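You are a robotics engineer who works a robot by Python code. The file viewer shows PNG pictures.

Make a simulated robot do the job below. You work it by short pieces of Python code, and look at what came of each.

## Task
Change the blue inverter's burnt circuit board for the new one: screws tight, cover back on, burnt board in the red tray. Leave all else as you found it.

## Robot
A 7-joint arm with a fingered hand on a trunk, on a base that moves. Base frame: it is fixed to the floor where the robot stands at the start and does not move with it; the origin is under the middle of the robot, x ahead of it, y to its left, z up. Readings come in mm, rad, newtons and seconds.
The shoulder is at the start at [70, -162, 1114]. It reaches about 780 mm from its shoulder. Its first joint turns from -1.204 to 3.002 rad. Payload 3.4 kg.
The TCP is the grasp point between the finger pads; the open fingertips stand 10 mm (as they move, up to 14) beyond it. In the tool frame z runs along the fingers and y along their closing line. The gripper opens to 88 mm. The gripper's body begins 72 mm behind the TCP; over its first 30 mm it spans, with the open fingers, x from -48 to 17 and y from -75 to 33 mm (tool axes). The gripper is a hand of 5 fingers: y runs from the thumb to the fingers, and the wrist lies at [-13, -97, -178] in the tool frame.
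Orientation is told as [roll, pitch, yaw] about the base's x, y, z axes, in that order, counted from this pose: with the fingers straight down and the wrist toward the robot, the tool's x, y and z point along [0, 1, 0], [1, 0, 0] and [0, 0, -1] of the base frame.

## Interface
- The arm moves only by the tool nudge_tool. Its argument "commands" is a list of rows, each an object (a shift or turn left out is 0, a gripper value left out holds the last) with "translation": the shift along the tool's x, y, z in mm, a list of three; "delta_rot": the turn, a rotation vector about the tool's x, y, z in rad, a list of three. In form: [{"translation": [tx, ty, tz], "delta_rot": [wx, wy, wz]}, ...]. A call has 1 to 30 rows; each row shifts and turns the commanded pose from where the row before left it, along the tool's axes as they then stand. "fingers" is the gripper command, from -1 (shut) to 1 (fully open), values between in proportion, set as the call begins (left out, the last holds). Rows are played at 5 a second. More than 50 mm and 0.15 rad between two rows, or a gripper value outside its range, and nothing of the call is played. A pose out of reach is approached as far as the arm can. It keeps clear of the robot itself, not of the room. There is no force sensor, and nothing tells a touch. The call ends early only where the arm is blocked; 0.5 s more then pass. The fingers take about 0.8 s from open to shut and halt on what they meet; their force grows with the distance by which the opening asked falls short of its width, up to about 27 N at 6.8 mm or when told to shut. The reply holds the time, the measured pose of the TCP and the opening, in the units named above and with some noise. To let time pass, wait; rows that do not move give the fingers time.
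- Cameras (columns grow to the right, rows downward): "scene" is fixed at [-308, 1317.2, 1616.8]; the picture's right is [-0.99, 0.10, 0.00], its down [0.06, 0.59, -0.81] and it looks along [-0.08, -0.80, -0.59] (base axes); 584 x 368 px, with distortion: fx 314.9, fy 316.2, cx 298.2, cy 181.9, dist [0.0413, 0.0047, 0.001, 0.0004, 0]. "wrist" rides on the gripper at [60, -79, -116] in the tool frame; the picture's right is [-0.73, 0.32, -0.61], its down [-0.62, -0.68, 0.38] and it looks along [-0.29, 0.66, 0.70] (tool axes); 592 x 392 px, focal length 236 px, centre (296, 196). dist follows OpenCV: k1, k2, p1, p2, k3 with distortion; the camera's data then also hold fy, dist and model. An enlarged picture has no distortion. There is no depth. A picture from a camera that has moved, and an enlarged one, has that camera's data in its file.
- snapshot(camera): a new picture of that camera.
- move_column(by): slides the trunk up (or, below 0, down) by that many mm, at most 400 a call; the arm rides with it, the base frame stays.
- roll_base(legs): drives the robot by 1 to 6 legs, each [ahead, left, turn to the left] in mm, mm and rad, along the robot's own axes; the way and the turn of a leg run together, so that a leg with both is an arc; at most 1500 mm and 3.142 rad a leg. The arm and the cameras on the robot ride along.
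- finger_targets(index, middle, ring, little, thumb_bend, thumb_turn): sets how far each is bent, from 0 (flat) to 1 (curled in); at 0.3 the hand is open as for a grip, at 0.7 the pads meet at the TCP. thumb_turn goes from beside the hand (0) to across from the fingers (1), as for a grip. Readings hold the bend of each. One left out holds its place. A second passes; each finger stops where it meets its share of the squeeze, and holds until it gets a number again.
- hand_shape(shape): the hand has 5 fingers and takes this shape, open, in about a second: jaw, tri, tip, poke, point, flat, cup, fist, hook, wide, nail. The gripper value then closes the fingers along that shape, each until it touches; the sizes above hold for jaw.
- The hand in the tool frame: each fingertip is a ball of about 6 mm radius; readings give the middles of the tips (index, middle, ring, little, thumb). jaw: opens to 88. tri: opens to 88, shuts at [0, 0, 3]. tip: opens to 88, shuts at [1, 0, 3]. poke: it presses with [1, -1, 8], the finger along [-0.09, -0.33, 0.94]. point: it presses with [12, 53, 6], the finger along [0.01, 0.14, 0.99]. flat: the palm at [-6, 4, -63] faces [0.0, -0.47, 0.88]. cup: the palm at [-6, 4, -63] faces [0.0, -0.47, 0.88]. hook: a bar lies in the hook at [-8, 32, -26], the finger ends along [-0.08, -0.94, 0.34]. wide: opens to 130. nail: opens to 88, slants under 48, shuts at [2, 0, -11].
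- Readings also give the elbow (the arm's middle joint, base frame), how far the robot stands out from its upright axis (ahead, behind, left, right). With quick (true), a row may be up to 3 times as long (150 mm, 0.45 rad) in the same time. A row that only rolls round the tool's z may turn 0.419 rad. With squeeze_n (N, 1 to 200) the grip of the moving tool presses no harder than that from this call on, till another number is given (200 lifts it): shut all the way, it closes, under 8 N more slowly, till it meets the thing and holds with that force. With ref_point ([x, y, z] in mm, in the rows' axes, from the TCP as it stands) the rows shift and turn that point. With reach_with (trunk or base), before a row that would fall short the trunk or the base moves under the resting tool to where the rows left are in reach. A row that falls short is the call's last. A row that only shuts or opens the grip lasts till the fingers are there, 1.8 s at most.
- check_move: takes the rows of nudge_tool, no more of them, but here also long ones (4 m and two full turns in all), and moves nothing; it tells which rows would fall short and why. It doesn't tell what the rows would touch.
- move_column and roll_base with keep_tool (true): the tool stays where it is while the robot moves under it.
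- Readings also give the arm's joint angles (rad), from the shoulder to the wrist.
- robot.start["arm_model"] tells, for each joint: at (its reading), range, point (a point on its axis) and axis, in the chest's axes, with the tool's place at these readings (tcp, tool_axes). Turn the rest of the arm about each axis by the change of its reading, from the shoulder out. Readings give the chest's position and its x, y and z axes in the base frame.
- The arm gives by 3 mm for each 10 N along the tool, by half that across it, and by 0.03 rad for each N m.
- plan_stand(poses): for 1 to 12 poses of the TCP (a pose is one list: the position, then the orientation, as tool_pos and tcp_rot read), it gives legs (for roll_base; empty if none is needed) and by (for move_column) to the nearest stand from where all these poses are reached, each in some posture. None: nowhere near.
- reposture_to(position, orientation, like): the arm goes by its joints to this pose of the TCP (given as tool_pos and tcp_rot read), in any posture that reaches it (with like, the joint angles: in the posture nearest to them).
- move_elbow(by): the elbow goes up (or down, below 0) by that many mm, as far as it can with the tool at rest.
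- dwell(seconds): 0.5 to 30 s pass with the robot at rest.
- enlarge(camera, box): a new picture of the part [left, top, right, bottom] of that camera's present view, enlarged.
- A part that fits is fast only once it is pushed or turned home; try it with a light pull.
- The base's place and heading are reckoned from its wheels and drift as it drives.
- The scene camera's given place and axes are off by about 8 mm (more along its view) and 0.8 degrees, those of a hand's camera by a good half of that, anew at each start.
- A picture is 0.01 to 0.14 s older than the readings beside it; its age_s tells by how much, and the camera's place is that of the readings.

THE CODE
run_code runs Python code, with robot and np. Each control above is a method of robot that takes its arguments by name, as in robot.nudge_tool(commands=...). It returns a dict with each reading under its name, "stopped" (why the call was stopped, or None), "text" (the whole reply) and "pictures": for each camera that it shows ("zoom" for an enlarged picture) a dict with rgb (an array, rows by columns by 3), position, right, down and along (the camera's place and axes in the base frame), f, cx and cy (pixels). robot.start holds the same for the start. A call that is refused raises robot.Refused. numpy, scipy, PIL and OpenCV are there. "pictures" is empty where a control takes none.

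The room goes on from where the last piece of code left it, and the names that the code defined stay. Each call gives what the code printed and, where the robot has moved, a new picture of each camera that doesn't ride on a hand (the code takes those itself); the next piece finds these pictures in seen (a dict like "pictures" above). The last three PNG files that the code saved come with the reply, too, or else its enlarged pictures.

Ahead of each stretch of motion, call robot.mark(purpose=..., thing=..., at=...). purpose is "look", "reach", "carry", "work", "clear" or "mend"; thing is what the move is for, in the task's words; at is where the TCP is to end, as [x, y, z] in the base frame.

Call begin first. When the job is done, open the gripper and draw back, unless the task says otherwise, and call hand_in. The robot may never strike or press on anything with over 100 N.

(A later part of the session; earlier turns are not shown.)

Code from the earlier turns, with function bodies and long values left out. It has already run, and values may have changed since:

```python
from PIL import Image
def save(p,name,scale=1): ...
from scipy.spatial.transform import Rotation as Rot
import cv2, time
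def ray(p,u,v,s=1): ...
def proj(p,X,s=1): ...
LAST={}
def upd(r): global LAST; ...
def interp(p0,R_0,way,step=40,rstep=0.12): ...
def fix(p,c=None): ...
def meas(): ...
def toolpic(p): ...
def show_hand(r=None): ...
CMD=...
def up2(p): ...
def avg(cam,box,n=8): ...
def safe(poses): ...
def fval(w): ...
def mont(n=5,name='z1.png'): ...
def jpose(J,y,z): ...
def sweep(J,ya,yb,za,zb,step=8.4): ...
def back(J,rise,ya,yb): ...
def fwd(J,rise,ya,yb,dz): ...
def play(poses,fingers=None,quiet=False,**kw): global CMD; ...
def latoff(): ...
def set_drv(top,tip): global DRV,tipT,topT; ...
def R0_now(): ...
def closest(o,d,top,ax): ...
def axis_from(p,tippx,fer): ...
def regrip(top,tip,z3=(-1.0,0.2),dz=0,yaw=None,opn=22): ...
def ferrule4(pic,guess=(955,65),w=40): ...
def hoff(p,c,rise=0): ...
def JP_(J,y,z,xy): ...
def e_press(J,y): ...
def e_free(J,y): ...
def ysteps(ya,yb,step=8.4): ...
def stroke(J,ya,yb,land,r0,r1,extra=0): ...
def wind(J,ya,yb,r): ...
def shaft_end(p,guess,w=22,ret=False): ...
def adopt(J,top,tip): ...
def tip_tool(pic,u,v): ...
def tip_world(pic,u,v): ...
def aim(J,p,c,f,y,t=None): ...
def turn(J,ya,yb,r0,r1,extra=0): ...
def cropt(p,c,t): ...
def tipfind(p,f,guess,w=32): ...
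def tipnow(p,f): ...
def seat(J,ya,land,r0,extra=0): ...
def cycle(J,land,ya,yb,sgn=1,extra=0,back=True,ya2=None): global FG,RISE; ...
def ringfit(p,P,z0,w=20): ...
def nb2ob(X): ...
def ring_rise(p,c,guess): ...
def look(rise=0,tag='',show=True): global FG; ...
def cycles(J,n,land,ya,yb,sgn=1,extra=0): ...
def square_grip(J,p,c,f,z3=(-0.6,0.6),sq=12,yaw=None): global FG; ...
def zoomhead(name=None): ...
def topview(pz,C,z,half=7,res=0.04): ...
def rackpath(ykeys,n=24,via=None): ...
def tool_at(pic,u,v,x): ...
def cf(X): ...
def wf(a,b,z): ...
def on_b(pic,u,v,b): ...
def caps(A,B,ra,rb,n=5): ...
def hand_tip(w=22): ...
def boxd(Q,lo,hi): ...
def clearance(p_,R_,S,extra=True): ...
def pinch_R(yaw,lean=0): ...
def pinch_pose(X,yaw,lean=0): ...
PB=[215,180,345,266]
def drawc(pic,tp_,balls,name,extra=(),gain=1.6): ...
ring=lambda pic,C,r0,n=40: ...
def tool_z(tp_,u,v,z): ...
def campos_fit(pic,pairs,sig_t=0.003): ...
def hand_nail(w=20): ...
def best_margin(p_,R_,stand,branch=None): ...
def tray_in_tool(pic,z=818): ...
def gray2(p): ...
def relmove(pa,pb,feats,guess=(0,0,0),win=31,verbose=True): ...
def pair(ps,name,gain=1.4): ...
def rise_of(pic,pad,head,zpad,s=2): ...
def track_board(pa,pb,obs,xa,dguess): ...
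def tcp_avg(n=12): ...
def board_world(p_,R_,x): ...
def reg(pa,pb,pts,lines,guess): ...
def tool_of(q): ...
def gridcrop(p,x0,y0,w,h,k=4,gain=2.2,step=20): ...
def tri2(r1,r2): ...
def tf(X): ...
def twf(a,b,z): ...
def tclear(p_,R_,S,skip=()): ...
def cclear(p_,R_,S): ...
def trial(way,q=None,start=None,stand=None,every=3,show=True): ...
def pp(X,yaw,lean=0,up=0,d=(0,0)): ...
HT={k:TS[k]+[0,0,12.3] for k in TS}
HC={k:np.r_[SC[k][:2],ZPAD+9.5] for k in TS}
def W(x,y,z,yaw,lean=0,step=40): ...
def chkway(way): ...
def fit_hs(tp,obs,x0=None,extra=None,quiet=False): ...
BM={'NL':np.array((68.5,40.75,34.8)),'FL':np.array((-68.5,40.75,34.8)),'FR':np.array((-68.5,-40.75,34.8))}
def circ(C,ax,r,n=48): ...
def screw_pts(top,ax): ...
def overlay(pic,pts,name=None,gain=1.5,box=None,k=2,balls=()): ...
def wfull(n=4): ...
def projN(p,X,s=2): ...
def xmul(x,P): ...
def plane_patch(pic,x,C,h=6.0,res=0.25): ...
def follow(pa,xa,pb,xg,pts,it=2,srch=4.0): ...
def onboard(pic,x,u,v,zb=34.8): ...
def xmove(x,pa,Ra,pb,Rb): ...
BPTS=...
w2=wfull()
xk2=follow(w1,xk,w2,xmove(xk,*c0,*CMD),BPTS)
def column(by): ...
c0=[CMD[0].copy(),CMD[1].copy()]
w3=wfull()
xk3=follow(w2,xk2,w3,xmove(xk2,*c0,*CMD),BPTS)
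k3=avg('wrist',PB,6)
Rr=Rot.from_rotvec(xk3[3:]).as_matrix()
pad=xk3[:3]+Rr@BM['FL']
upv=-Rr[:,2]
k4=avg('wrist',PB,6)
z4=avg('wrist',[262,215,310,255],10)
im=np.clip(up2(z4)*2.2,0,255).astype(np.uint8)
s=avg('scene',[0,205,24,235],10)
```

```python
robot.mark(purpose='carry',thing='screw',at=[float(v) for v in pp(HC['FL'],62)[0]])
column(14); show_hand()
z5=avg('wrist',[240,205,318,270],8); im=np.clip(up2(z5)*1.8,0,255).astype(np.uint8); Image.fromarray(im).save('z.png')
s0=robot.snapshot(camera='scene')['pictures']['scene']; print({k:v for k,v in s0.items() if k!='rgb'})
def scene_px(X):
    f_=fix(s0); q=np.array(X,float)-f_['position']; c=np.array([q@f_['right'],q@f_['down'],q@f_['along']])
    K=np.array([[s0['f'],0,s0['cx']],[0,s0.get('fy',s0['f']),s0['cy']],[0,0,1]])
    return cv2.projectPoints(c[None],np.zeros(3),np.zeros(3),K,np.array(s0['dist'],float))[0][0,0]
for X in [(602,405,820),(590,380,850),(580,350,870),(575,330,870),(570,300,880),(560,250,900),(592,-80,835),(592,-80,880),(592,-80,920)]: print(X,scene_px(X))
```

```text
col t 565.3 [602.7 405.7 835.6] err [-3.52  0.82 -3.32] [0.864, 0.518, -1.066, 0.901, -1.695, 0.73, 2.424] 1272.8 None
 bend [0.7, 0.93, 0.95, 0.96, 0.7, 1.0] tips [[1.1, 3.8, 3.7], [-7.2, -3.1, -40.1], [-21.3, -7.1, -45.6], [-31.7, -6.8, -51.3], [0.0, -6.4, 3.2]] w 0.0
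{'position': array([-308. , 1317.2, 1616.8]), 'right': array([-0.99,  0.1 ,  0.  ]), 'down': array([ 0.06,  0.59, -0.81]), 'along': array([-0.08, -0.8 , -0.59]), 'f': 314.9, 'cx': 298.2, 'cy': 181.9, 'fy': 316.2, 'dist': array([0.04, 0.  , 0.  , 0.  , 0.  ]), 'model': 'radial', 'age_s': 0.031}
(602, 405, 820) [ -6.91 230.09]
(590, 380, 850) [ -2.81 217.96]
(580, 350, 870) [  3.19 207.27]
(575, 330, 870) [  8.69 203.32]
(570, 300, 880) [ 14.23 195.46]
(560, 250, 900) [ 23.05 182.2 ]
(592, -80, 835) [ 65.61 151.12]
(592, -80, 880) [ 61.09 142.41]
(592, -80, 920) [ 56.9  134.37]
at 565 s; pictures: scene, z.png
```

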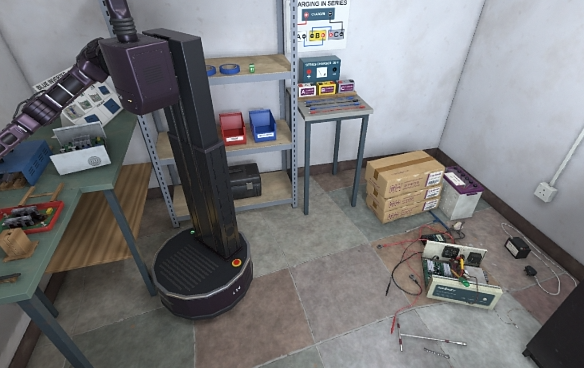

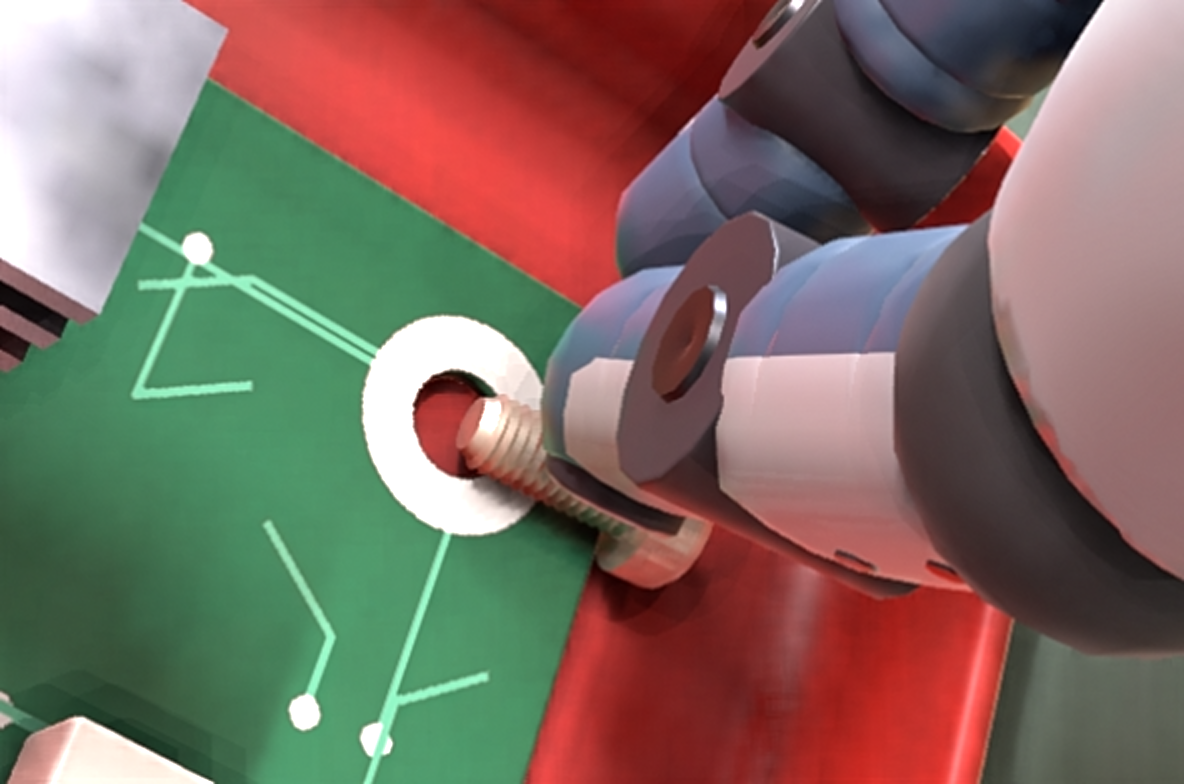

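```python
def hand_tri(w=18):
    h=w/2+6.0; S=[]
    S+=caps((5,26,-66),(6,21+h*0.35,-30),9,7.5)+caps((6,21+h*0.35,-30),(6.5,8+h*0.75,-10),7.5,7)+caps((6.5,8+h*0.75,-10),(7,h,3),7,6)[:-2]
    S+=caps((-9,27,-63),(-8.5,22+h*0.35,-27),9,7.5)+caps((-8.5,22+h*0.35,-27),(-8,8+h*0.75,-9),7.5,7)+caps((-8,8+h*0.75,-9),(-7.5,h,3),7,6)[:-2]
    S+=caps((0,-22,-78),(0,-15-h*0.42,-43),14,10)+caps((0,-15-h*0.42,-43),(0,-7-h*0.76,-17),9,8)+caps((0,-7-h*0.76,-17),(0,-h,2),7.5,6)[:-2]
    for M,P_,D,T in [((-23,26,-65),(-22,26,-29),(-22,2,-29),(-21.5,-5.6,-42.6)),((-38,23,-70),(-35,21,-38),(-32,0,-37),(-31,-7.6,-47))]:
        S+=caps(M,P_,9,8)+caps(P_,D,8,8)+caps(D,T,7.5,6.5,3)
    for x in (4,-8,-22,-35): S+=caps((x,20,-72),(x,-40,-103),13,16,6)
    S+=caps((-13,-55,-128),(-13,-97,-178),42,45,4)
    S+=[np.r_[60+3,-79-7,-116-7,24]]+caps((50,-85,-130),(20,-75,-140),12,12,3)
    S+=[np.r_[7,h,3,6],np.r_[-7.5,h,3,6],np.r_[0,-h,2.5,6.5]]
    return np.array(S)
PIN=np.array([0.5,-1.6,3.0]); ST=hand_tri(17)
for yaw in (75,90,105,120,135): print(yaw,tclear(*pinch_pose(HT['FR'],yaw),ST,('FR','FL'))[:2],'| NL',tclear(*pinch_pose(HT['NL'],yaw),ST,('NL','FL'))[:2])
for yaw in (42,52,62,72,82): print(yaw,cclear(*pinch_pose(HC['FL'],yaw),ST)[:3])
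robot.mark(purpose='reach',thing='screw',at=[float(v) for v in pp(HT['FR'],92)[0]])
way=[(CMD[0]+[0,-5,18],CMD[1],12),(*pp(HT['FR'],92,0,40,(1,8)),30),(*pp(HT['FR'],92,0,34,(2.5,0)),10)]
P=interp(*CMD,way); safe(P); r=play(P)
r=upd(robot.hand_shape(shape='tri')); show_hand()
r=play([(CMD[0]+[0,0,-4],CMD[1])],fingers=fval(16),squeeze_n=200); show_hand()
w4=wfull(); save(w4,'w.png',2); k5=avg('wrist',PB,6); save(k5,'k.png',2)
u,v=scene_px(HT['FR']+[0,0,12]); SB=[0,int(v-16),48,int(v+16)]; s5=avg('scene',SB,8); save(s5,'s.png',2)
```

```text
75 [(8.9, 'rimR'), (9.9, 'rimF')] | NL [(4.2, 'hs1'), (4.2, 'rimL')]
90 [(8.1, 'rimR'), (13.9, 'rimF')] | NL [(4.5, 'rimL'), (5.5, 'hs1')]
105 [(8.2, 'rimR'), (18.2, 'hs2')] | NL [(4.2, 'rimL'), (8.2, 'hs1')]
120 [(9.1, 'rimR'), (12.3, 'hs2')] | NL [(3.4, 'rimL'), (10.2, 'rimN')]
135 [(7.3, 'hs2'), (10.9, 'rimR')] | NL [(3.8, 'rimL'), (7.0, 'rimN')]
42 [(4.2, 'tabF'), (9.7, 'hs1'), (11.1, 'tabL')]
52 [(7.2, 'tabF'), (11.0, 'hs1'), (12.7, 'conn')]
62 [(10.3, 'tabF'), (10.5, 'cap1'), (10.9, 'conn')]
72 [(6.4, 'cap1'), (9.4, 'conn'), (12.7, 'tabL')]
82 [(3.9, 'cap1'), (8.4, 'conn'), (9.8, 'tabL')]
t 567.1 pos [614.6, 327.3, 852.3] err [-2.27  1.11 -3.5 ] [ 0.64 -0.32  0.87] w 0.0 q [0.764, 0.777, -1.028, 1.182, -1.62, 0.756, 2.403] h 1273.3
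 bend [0.33, 0.34, 0.98, 0.98, 0.32, 0.98] tips [[6.5, 46.6, 3.3], [-6.8, 45.9, 4.3], [-21.3, -4.3, -50.2], [-30.8, -5.4, -52.9], [-0.1, -46.6, 2.0]] w 81.6
t 568.7 pos [614.8, 326.4, 848.7] err [-2.07  0.21 -3.1 ] [ 0.53 -0.32  0.87] w 49.6 q [0.761, 0.768, -1.026, 1.161, -1.613, 0.752, 2.384] h 1273.3
 bend [0.48, 0.48, 0.95, 0.96, 0.46, 0.99] tips [[7.2, 29.0, 4.3], [-7.4, 29.9, 3.0], [-21.2, -6.4, -46.3], [-29.9, -6.9, -51.6], [0.3, -32.0, 3.0]] w 49.6
at 569 s; pictures: scene, w.png, k.png, s.png
```

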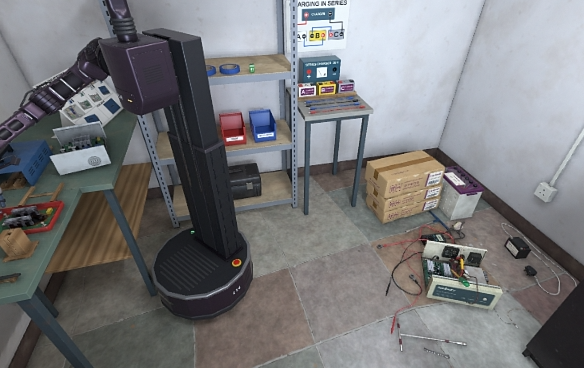

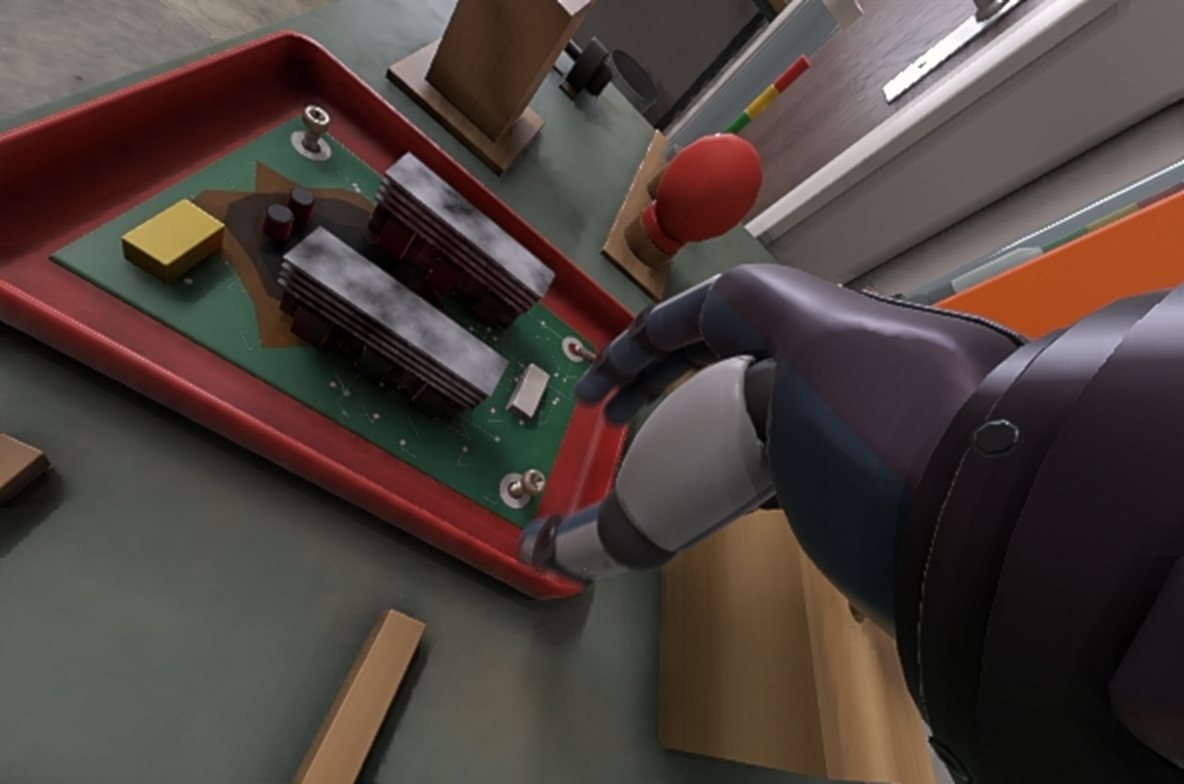

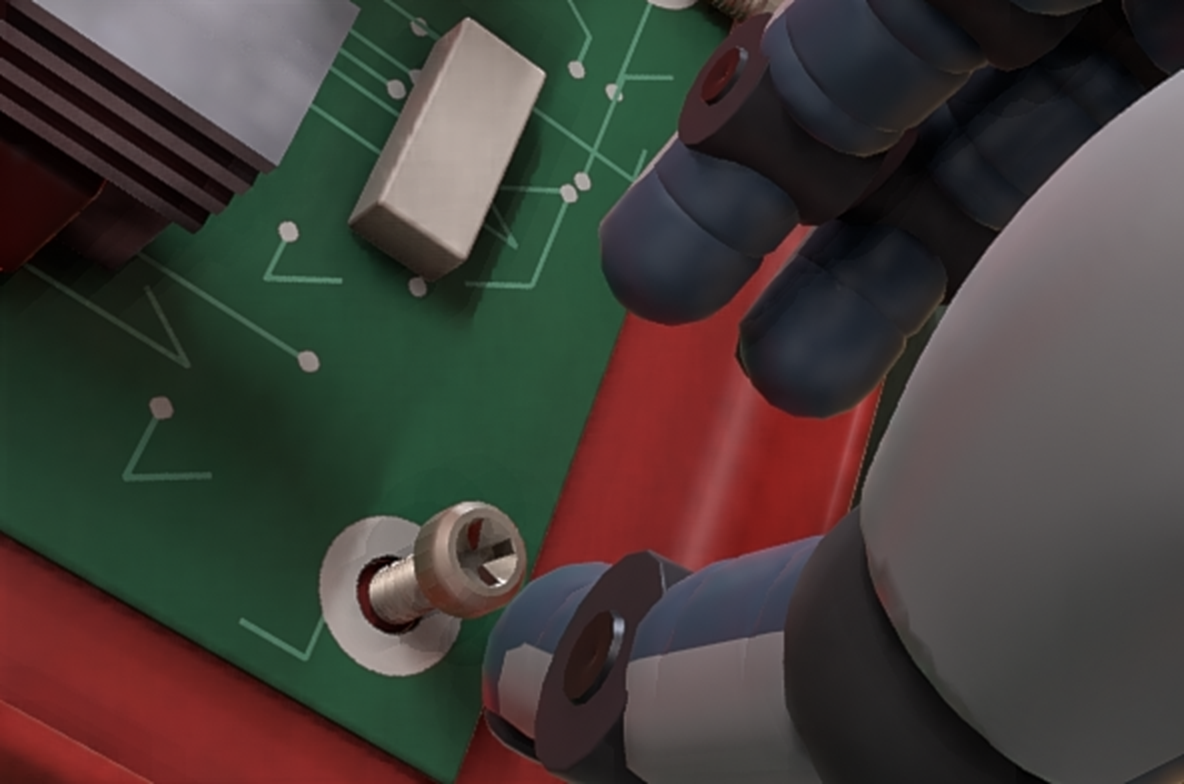

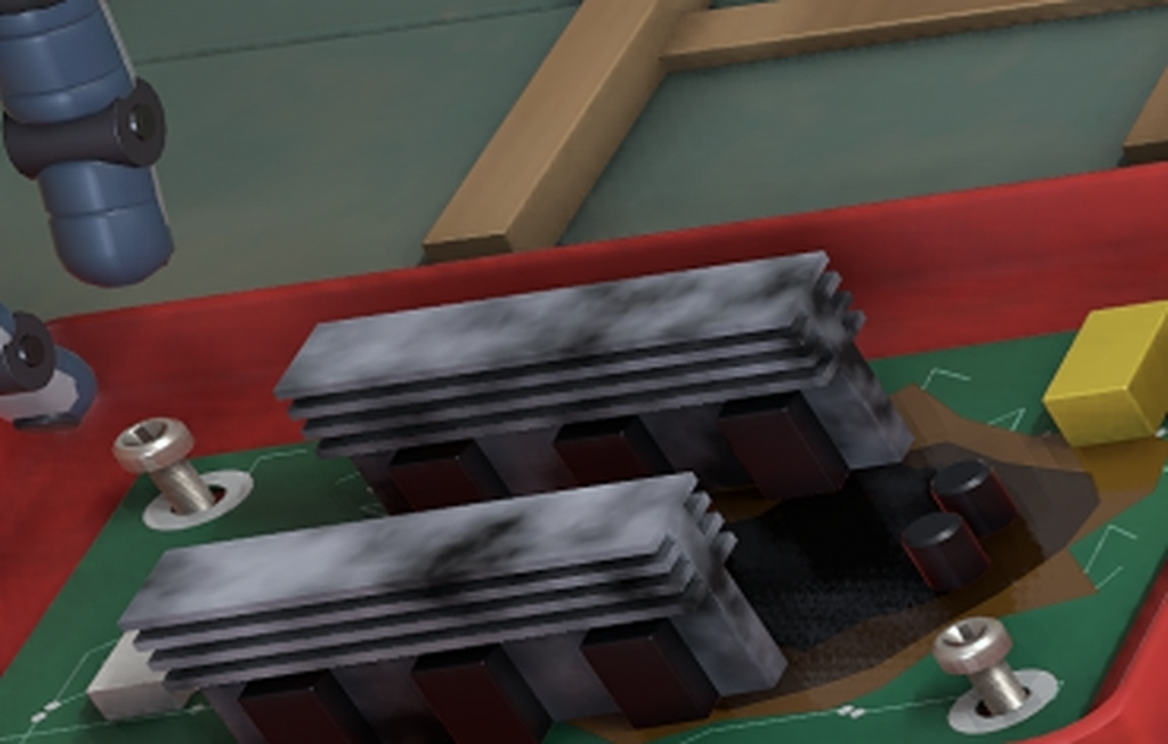

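```python
w4=wfull(); k5=avg('wrist',PB,6); tk=toolpic(k5)
x5=fit_hs(toolpic(w4),{'pNL':(311,145),'cNR':(50,257),'1NL':(409,152),'1NR':(385,174),'1FL':(555,272),'2NL':(321,226),'2NR':(283,256),'2FL':(509,360)},np.array([68,40,7,0,0,0.]),extra=[(tk,'pFR',(391,596)),(tk,'2FL',(360,9)),(tk,'2FR',(276,168)),(tk,'cFR',(456,783))])
x5=follow(w2,xk2,w4,x5,BPTS)
Rr=Rot.from_rotvec(x5[3:]).as_matrix(); pad=x5[:3]+Rr@BM['FR']; upv=-Rr[:,2]; print('pad',pad,upv)
def on_plane(tp,u,v,ax,val):
    o,d=ray(tp,u,v,2); return o+d*(val-o[ax])/d[ax]
for n,(u,v),ys in [('index',(668,257),(13,14,15,16)),('middle',(812,345),(13,14,15,16)),('thumb',(575,655),(-13,-14,-15,-16))]:
    print(n,[on_plane(tk,u,v,1,y) for y in ys])
r=robot.check_move(commands=[{'translation':[0,0,0]}]); print(r['text'].split('\n')[1], {k:r.get(k) for k in ('width','fingertips')})
overlay(k5,np.vstack([screw_pts(pad+np.array([-0.3,0.2,0])+upv*14.2,upv),circ(pad,upv,7),circ(pad,upv,3.15)]),'o.png',box=(300,150,920,770),balls=[(on_plane(tk,668,257,1,14.4),5.6),(on_plane(tk,812,345,1,14.4),6.0),(on_plane(tk,575,655,1,-14.4),6.4)])
s5=avg('scene',[0,198,24,214],10); save(s5,'s.png',2)
```

```text
board in tool [74.6  31.99  5.59] [-0.11  0.38 -5.57] res [ 1.3  0.6 -1.6  0.8  0.3  0.   0.6 -2.   1.1  1.8 -0.6  0.9  0.9  1.7  0.3  1.9  0.2 -1.4 -0.2 -0.9 -0.3 -1.3 -0.5  0.9]
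follow: n 14 rms 0.80 x [74.7  32.34  6.19] [ 0.02  0.34 -5.57]
pad [ 2.78 -1.6  41.4 ] [-0.01  0.   -1.  ]
index [array([ 9.62, 13.  , -0.09]), array([ 9.14, 14.  ,  1.14]), array([ 8.66, 15.  ,  2.36]), array([ 8.18, 16.  ,  3.59])]
middle [array([-3.14, 13.  , -3.03]), array([-3.75, 14.  , -1.83]), array([-4.35, 15.  , -0.64]), array([-4.96, 16.  ,  0.56])]
thumb [array([ -1.86, -13.  ,  10.43]), array([ -1.05, -14.  ,   8.63]), array([ -0.25, -15.  ,   6.82]), array([  0.56, -16.  ,   5.02])]
fingertips at the last pose, as now bent (base frame): [[607.0, 342.0, 843.0], [621.0, 343.0, 843.0], [635.0, 321.0, 894.0], [644.0, 320.0, 899.0], [615.0, 309.0, 844.0]] {'width': None, 'fingertips': None}
at 569 s; pictures: scene, o.png, s.png
```

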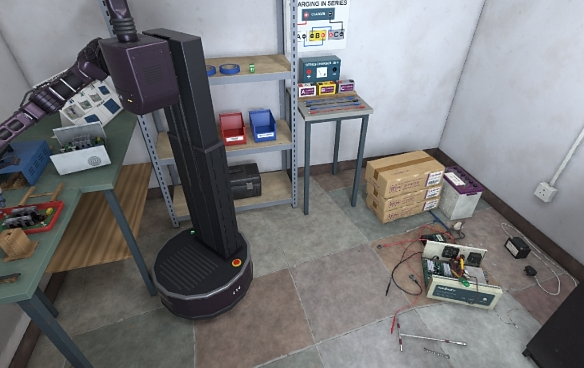

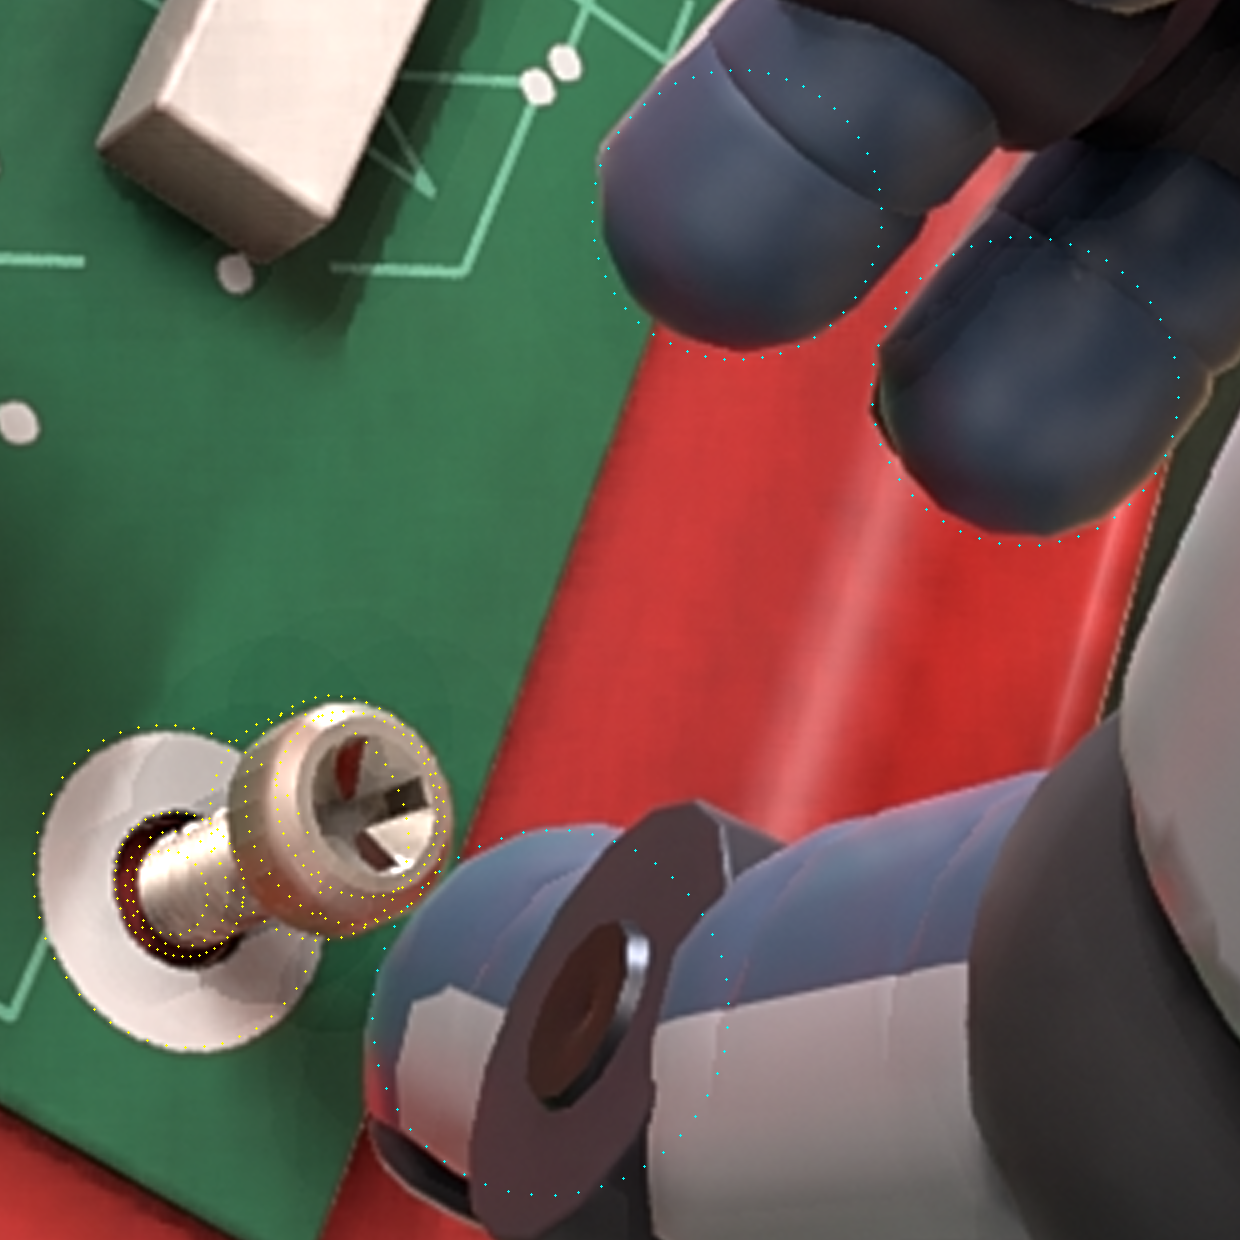

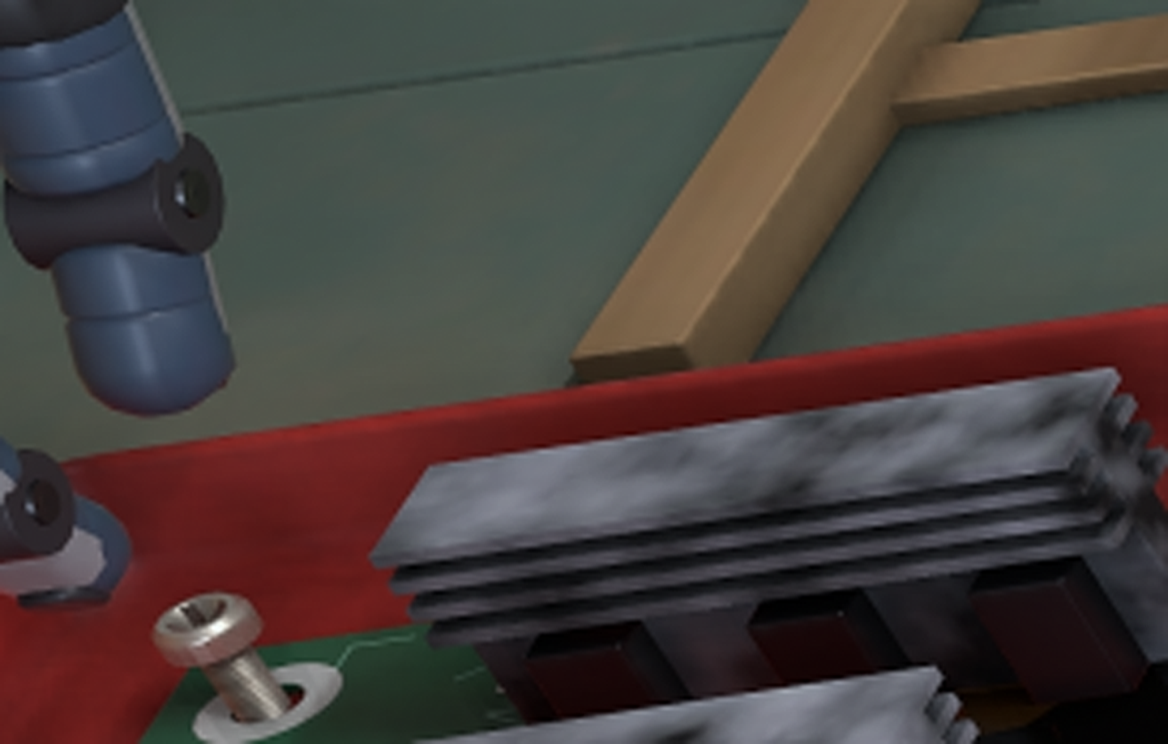

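```python
def scene_in_tool(sp,anchors,p_=None,R_=None):
    """scene zoom as a camera in the tool frame, shifted so that the anchors (tool point, px) agree"""
    if p_ is None: p_,R_=meas()
    f_=fix(sp); q=dict(f_); q['position']=R_.T@(np.array(f_['position'])-p_)
    for k in ('right','down','along'): q[k]=R_.T@np.array(f_[k])
    sh=[]
    for X,px in anchors:
        o,d=ray(q,*px,2); e=X-o; sh.append(e-d*(e@d))
    if sh: q['position']=q['position']+np.mean(sh,0); print('anchor shifts',np.round(sh,2).tolist())
    return q
pad=on_plane(tk,391,596,2,41.1); head=on_plane(tk,486.5,553,2,41.1-14.2); print('pad',pad,'head top',head)
st=scene_in_tool(s5,[(pad,(268,704)),(head,(207,617))])
for n,a,b in [('thumb',(575,655),(152,341)),('index',(668,257),(70,552))]: print(n,tri2(ray(tk,*a,2),ray(st,*b,2)))
print(LAST['time_s'], robot.check_move(commands=[{'translation':[0,0,0]}])['text'].split('\n')[1])
def soverlay(sp,st,pts,balls=(),name='so.png',gain=1.5):
    im=np.ascontiguousarray(np.clip(up2(sp)*gain,0,255).astype(np.uint8))
    for X in pts: u,v=proj(st,X,2); cv2.circle(im,(int(round(u)),int(round(v))),1,(255,255,0),-1)
    for B,r0 in balls:
        d=B-np.array(st['position']); d/=np.linalg.norm(d)
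        for X in circ(B,d,r0): u,v=proj(st,X,2); cv2.circle(im,(int(round(u)),int(round(v))),1,(0,255,255),-1)
    if name: Image.fromarray(im).save(name)
    return im
Bt=tri2(ray(tk,575,655,2),ray(st,152,341,2))[0]; Bi=tri2(ray(tk,668,257,2),ray(st,70,552,2))[0]
im=soverlay(s5,st,np.vstack([screw_pts(head,upv),circ(pad,upv,7)]),[(Bt,6.3),(Bi,5.4)],None); Image.fromarray(cv2.resize(im[200:744,0:480],None,fx=2,fy=2,interpolation=cv2.INTER_CUBIC)).save('so.png')
```

```text
pad [ 2.56 -2.01 41.1 ] head top [ 1.81 -1.24 26.9 ]
anchor shifts [[0.59, -0.64, -0.17], [-0.41, -0.28, -0.83]]
thumb (array([  1.84, -18.13,   0.38]), np.float64(1.5212463244579435))
index (array([ 8.31, 15.81,  3.4 ]), np.float64(0.10076219968329414))
568.7 fingertips at the last pose, as now bent (base frame): [[607.0, 342.0, 843.0], [621.0, 343.0, 843.0], [635.0, 321.0, 894.0], [644.0, 320.0, 899.0], [615.0, 309.0, 844.0]]
at 569 s; pictures: scene, so.png
```

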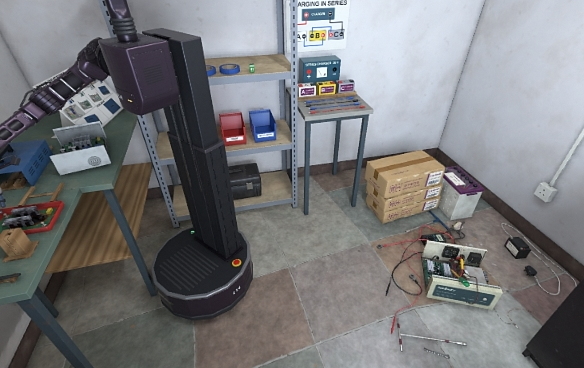

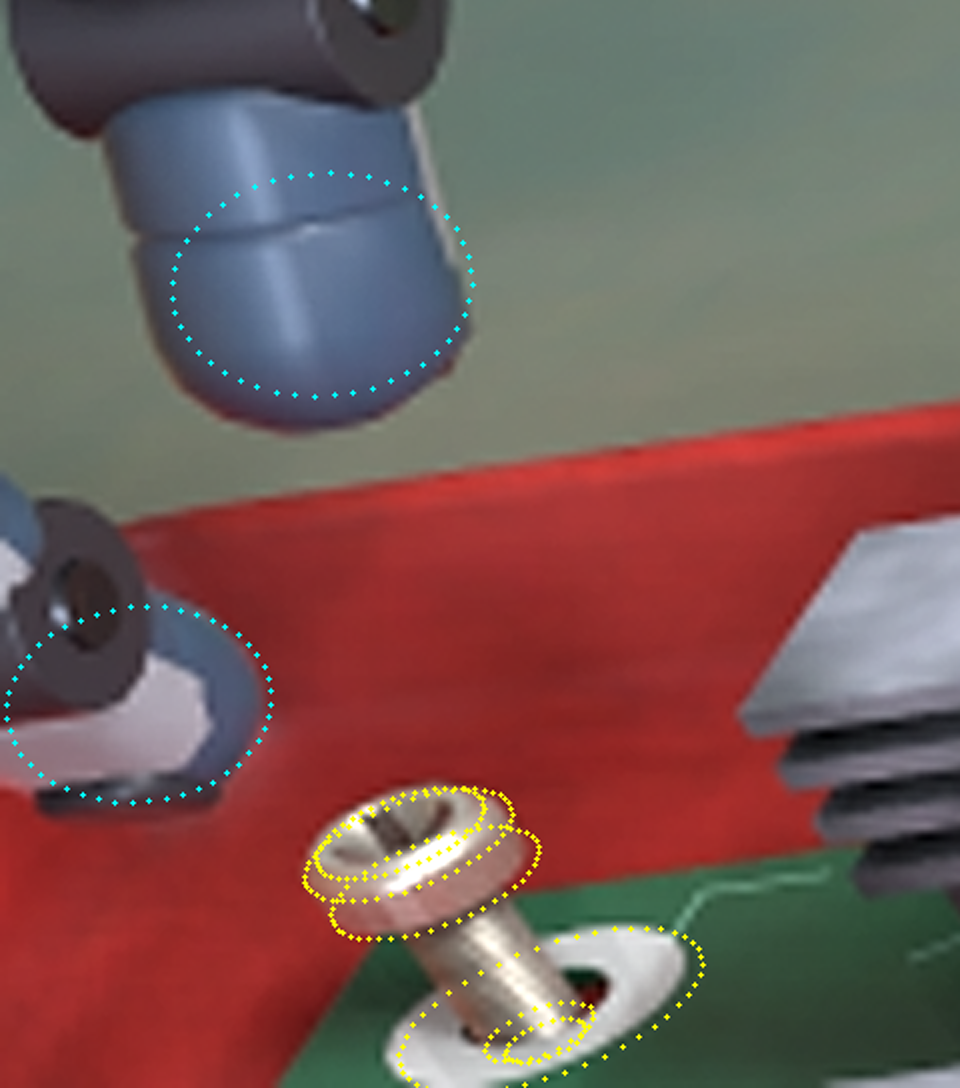

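```python
pad=on_plane(tk,391,596,2,41.2)
st=scene_in_tool(s5,[(pad,(267.5,705))])
for n,a,b in [('head',(486.5,553),(201,616)),('thumb',(585,664),(151,353.5)),('index',(668,257),(68,553))]: print(n,tri2(ray(tk,*a,2),ray(st,*b,2)))
Bt=tri2(ray(tk,585,664,2),ray(st,151,353.5,2))[0]; Bi=tri2(ray(tk,668,257,2),ray(st,68,553,2))[0]; head=tri2(ray(tk,486.5,553,2),ray(st,201,616,2))[0]
Bm=on_plane(tk,812,345,2,Bi[2]); print('middle at the index height',Bm,'; at index y',on_plane(tk,812,345,1,Bi[1]))
im=soverlay(s5,st,np.vstack([screw_pts(head,upv),circ(pad,upv,7)]),[(Bt,7.0),(Bi,5.4)],None); Image.fromarray(cv2.resize(im[200:744,0:480],None,fx=2,fy=2,interpolation=cv2.INTER_CUBIC)).save('so.png')
overlay(k5,np.vstack([screw_pts(head,upv),circ(pad,upv,7),circ(pad,upv,3.15)]),'o.png',box=(300,150,920,770),balls=[(Bi,5.4),(Bm,5.8),(Bt,7.0)])
```

```text
anchor shifts [[0.62, -0.65, -0.16]]
head (array([ 2.13, -1.37, 27.08]), np.float64(0.764684545794493))
thumb (array([  1.02, -17.86,   1.87]), np.float64(0.052651128507185944))
index (array([ 8.48, 15.81,  3.63]), np.float64(0.6202826593422452))
middle at the index height [-6.52 18.56  3.63] ; at index y [-4.84 15.81  0.33]
at 569 s; pictures: so.png, o.png
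```

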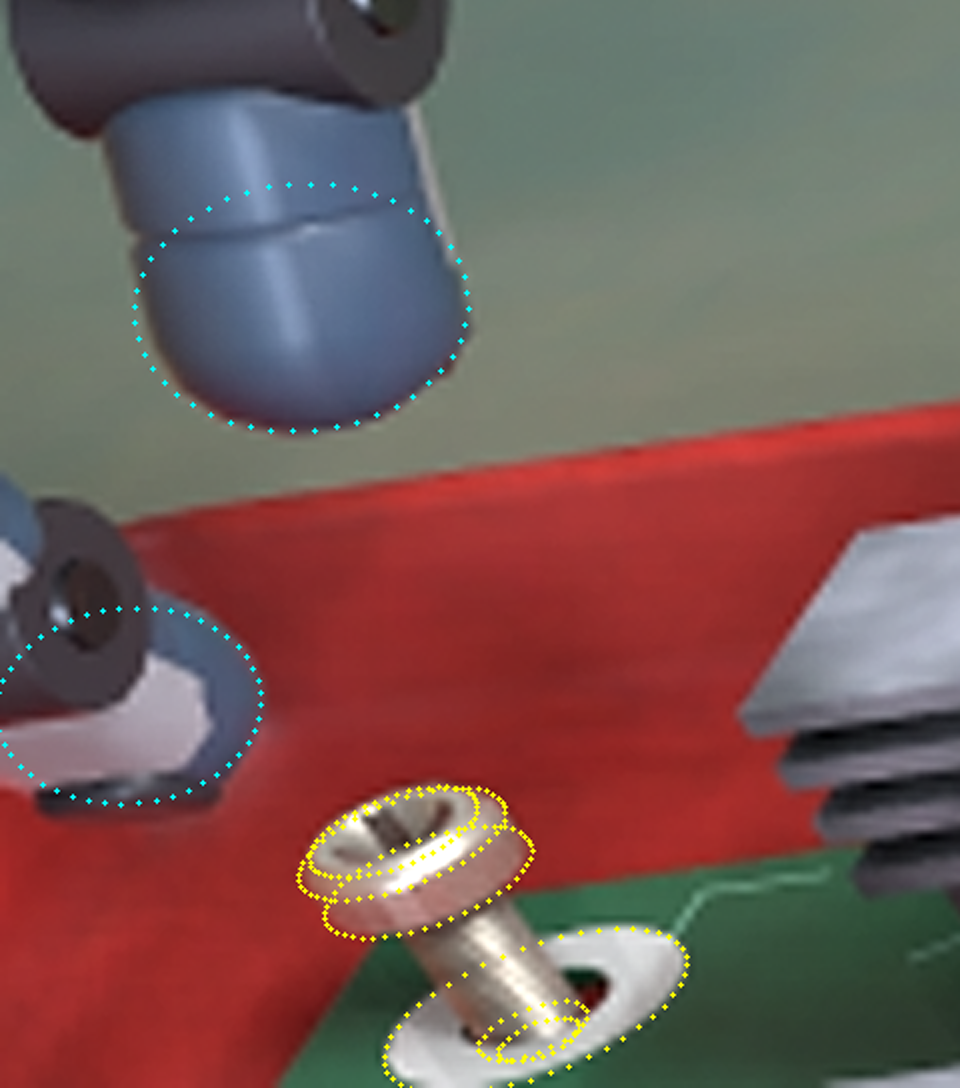

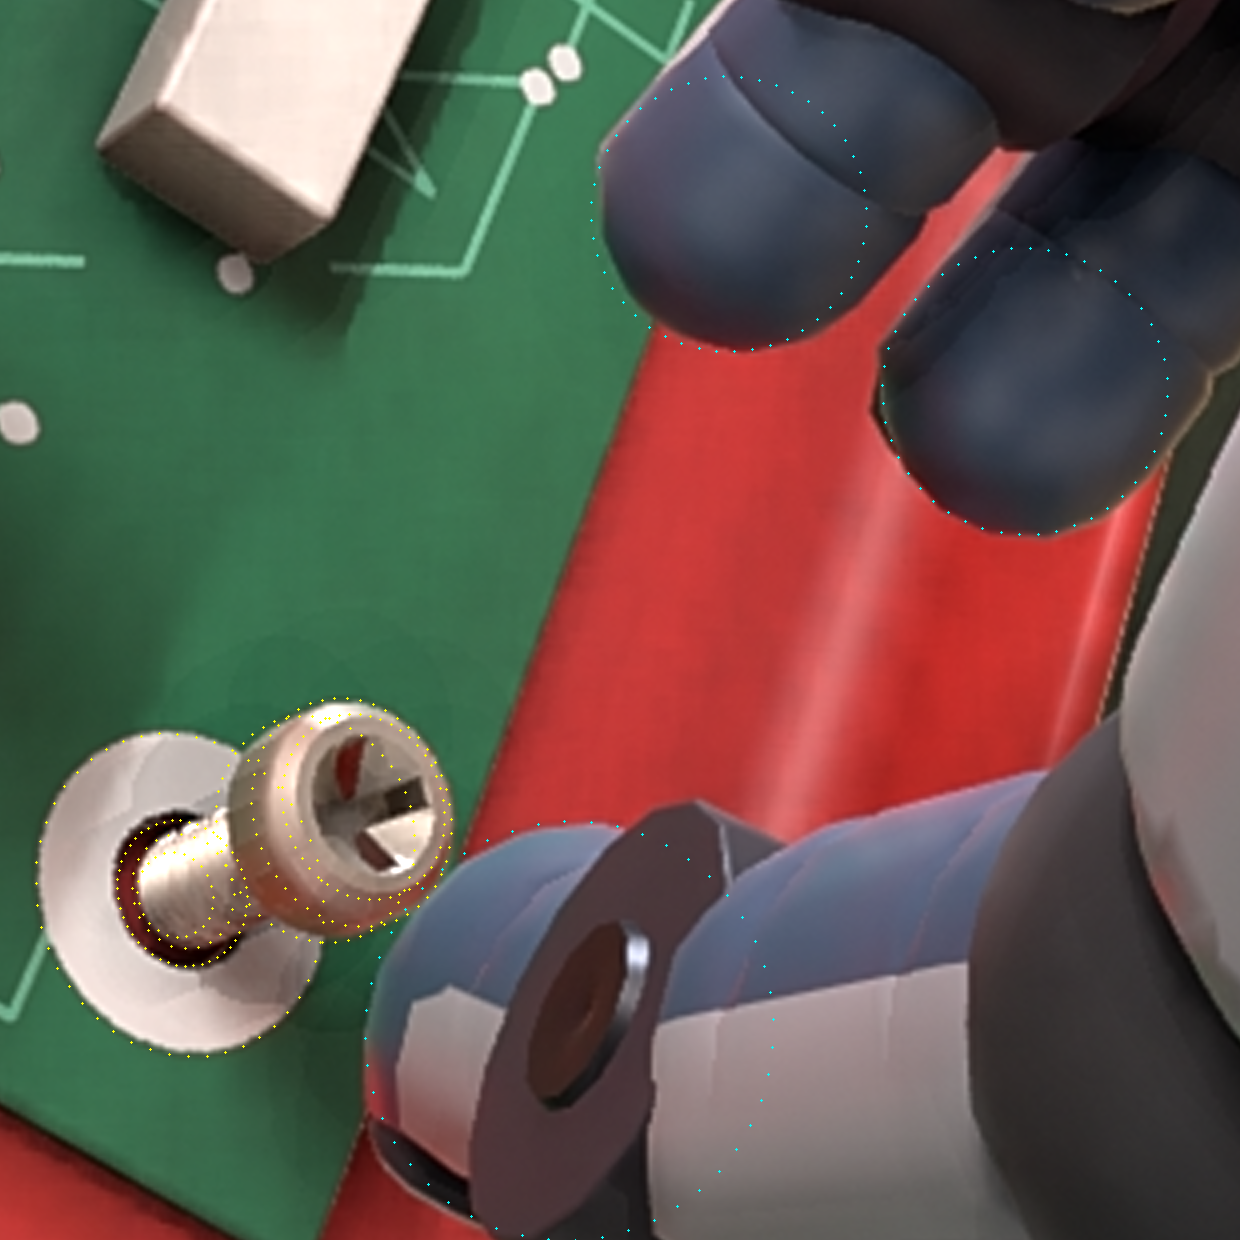

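```python
GT=np.array([1.05,1.3,0.4])          # where the head's top should be in the tri grip
off=head-pad; c0=[CMD[0].copy(),CMD[1].copy()]
d=meas()[1]@(head-GT); print(d)
tgt=CMD[0]+d+[0,0,13]
P=interp(*CMD,[(tgt+[0,0,4],CMD[1],12),(tgt,CMD[1],4)]); r=play(P); show_hand()
w6=wfull(); x6=follow(w4,x5,w6,xmove(x5,*c0,*CMD),BPTS)
def carry_pt(X,xa,xb): return xmul(xb,((X-xa[:3])@Rot.from_rotvec(xa[3:]).as_matrix())[None])[0]
head6,pad6=carry_pt(head,x5,x6),carry_pt(pad,x5,x6); print('head',head6,'pad',pad6,'to go',meas()[1]@(head6-GT))
k6=avg('wrist',PB,6)
overlay(k6,np.vstack([screw_pts(head6,upv),circ(pad6,upv,7),circ(pad6,upv,3.15)]),'o.png',box=(300,150,920,770),balls=[(Bi,5.4),(Bm,5.8),(Bt,7.0)])
```

```text
[ -0.8   -2.47 -26.71]
t 570.0 pos [613.8, 321.7, 833.6] err [-2.27 -2.02 -4.49] [ 0.53 -0.32  0.87] w 14.6 q [0.74, 0.75, -1.021, 1.124, -1.597, 0.735, 2.339] h 1273.3
 bend [0.62, 0.62, 0.95, 0.96, 0.63, 1.0] tips [[6.6, 14.8, 3.9], [-6.4, 14.0, 4.8], [-21.2, -6.4, -46.3], [-29.9, -6.9, -51.6], [-0.2, -15.7, 4.1]] w 14.6
follow: n 21 rms 0.20 x [73.5  35.46 -7.18] [ 0.    0.31 -5.56]
head [ 0.92  1.76 13.68] pad [ 1.31  1.17 27.8 ] to go [  0.18   0.59 -13.27]
at 570 s; pictures: scene, o.png
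```

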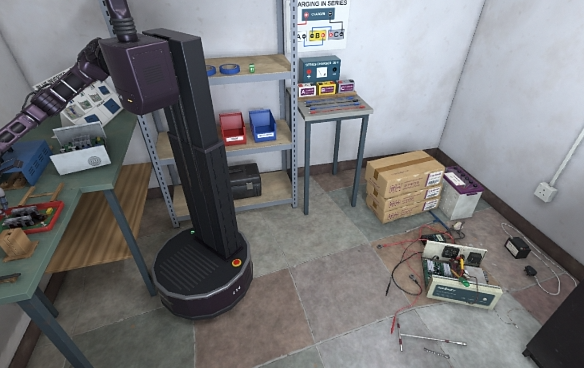

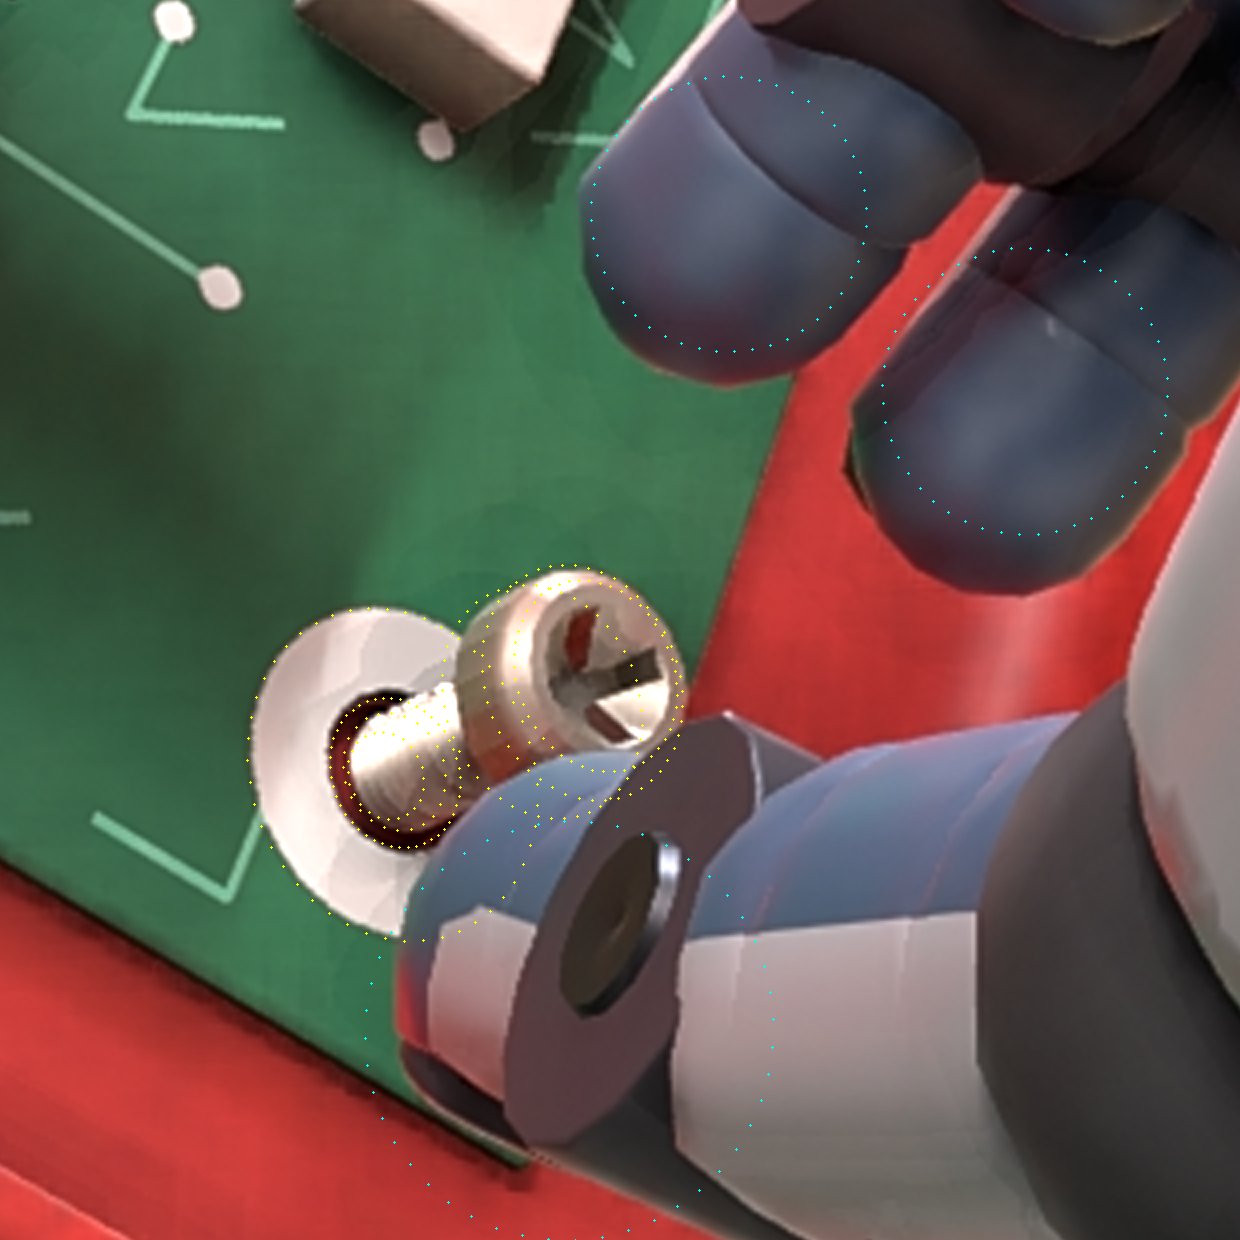

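```python
c0=[CMD[0].copy(),CMD[1].copy()]
column(-13.3); show_hand()
w7=wfull(); x7=follow(w6,x6,w7,xmove(x6,*c0,*CMD),BPTS)
head7,pad7=carry_pt(head,x5,x7),carry_pt(pad,x5,x7); print('head',head7,'pad',pad7,'to go',meas()[1]@(head7-GT))
k7=avg('wrist',PB,6)
overlay(k7,np.vstack([screw_pts(head7,upv),circ(pad7,upv,7),circ(pad7,upv,3.15)]),'o.png',box=(300,150,920,770))
s7=avg('scene',[0,198,24,214],10); save(s7,'s.png',2)
```

```text
col t 570.8 [615.1 323.7 820.5] err [-0.97 -0.02 -4.29] [0.738, 0.744, -1.025, 1.108, -1.588, 0.728, 2.325] 1263.9 None
 bend [0.62, 0.62, 0.95, 0.96, 0.63, 1.0] tips [[6.6, 14.8, 3.9], [-6.4, 14.0, 4.8], [-21.2, -6.4, -46.3], [-29.9, -6.9, -51.6], [-0.2, -15.7, 4.1]] w 14.6
follow: n 21 rms 0.39 x [ 73.66  35.64 -20.27] [-0.02  0.29 -5.57]
head [1.07 1.95 0.58] pad [ 1.46  1.37 14.7 ] to go [-0.05  0.65 -0.17]
at 571 s; pictures: scene, o.png, s.png
```

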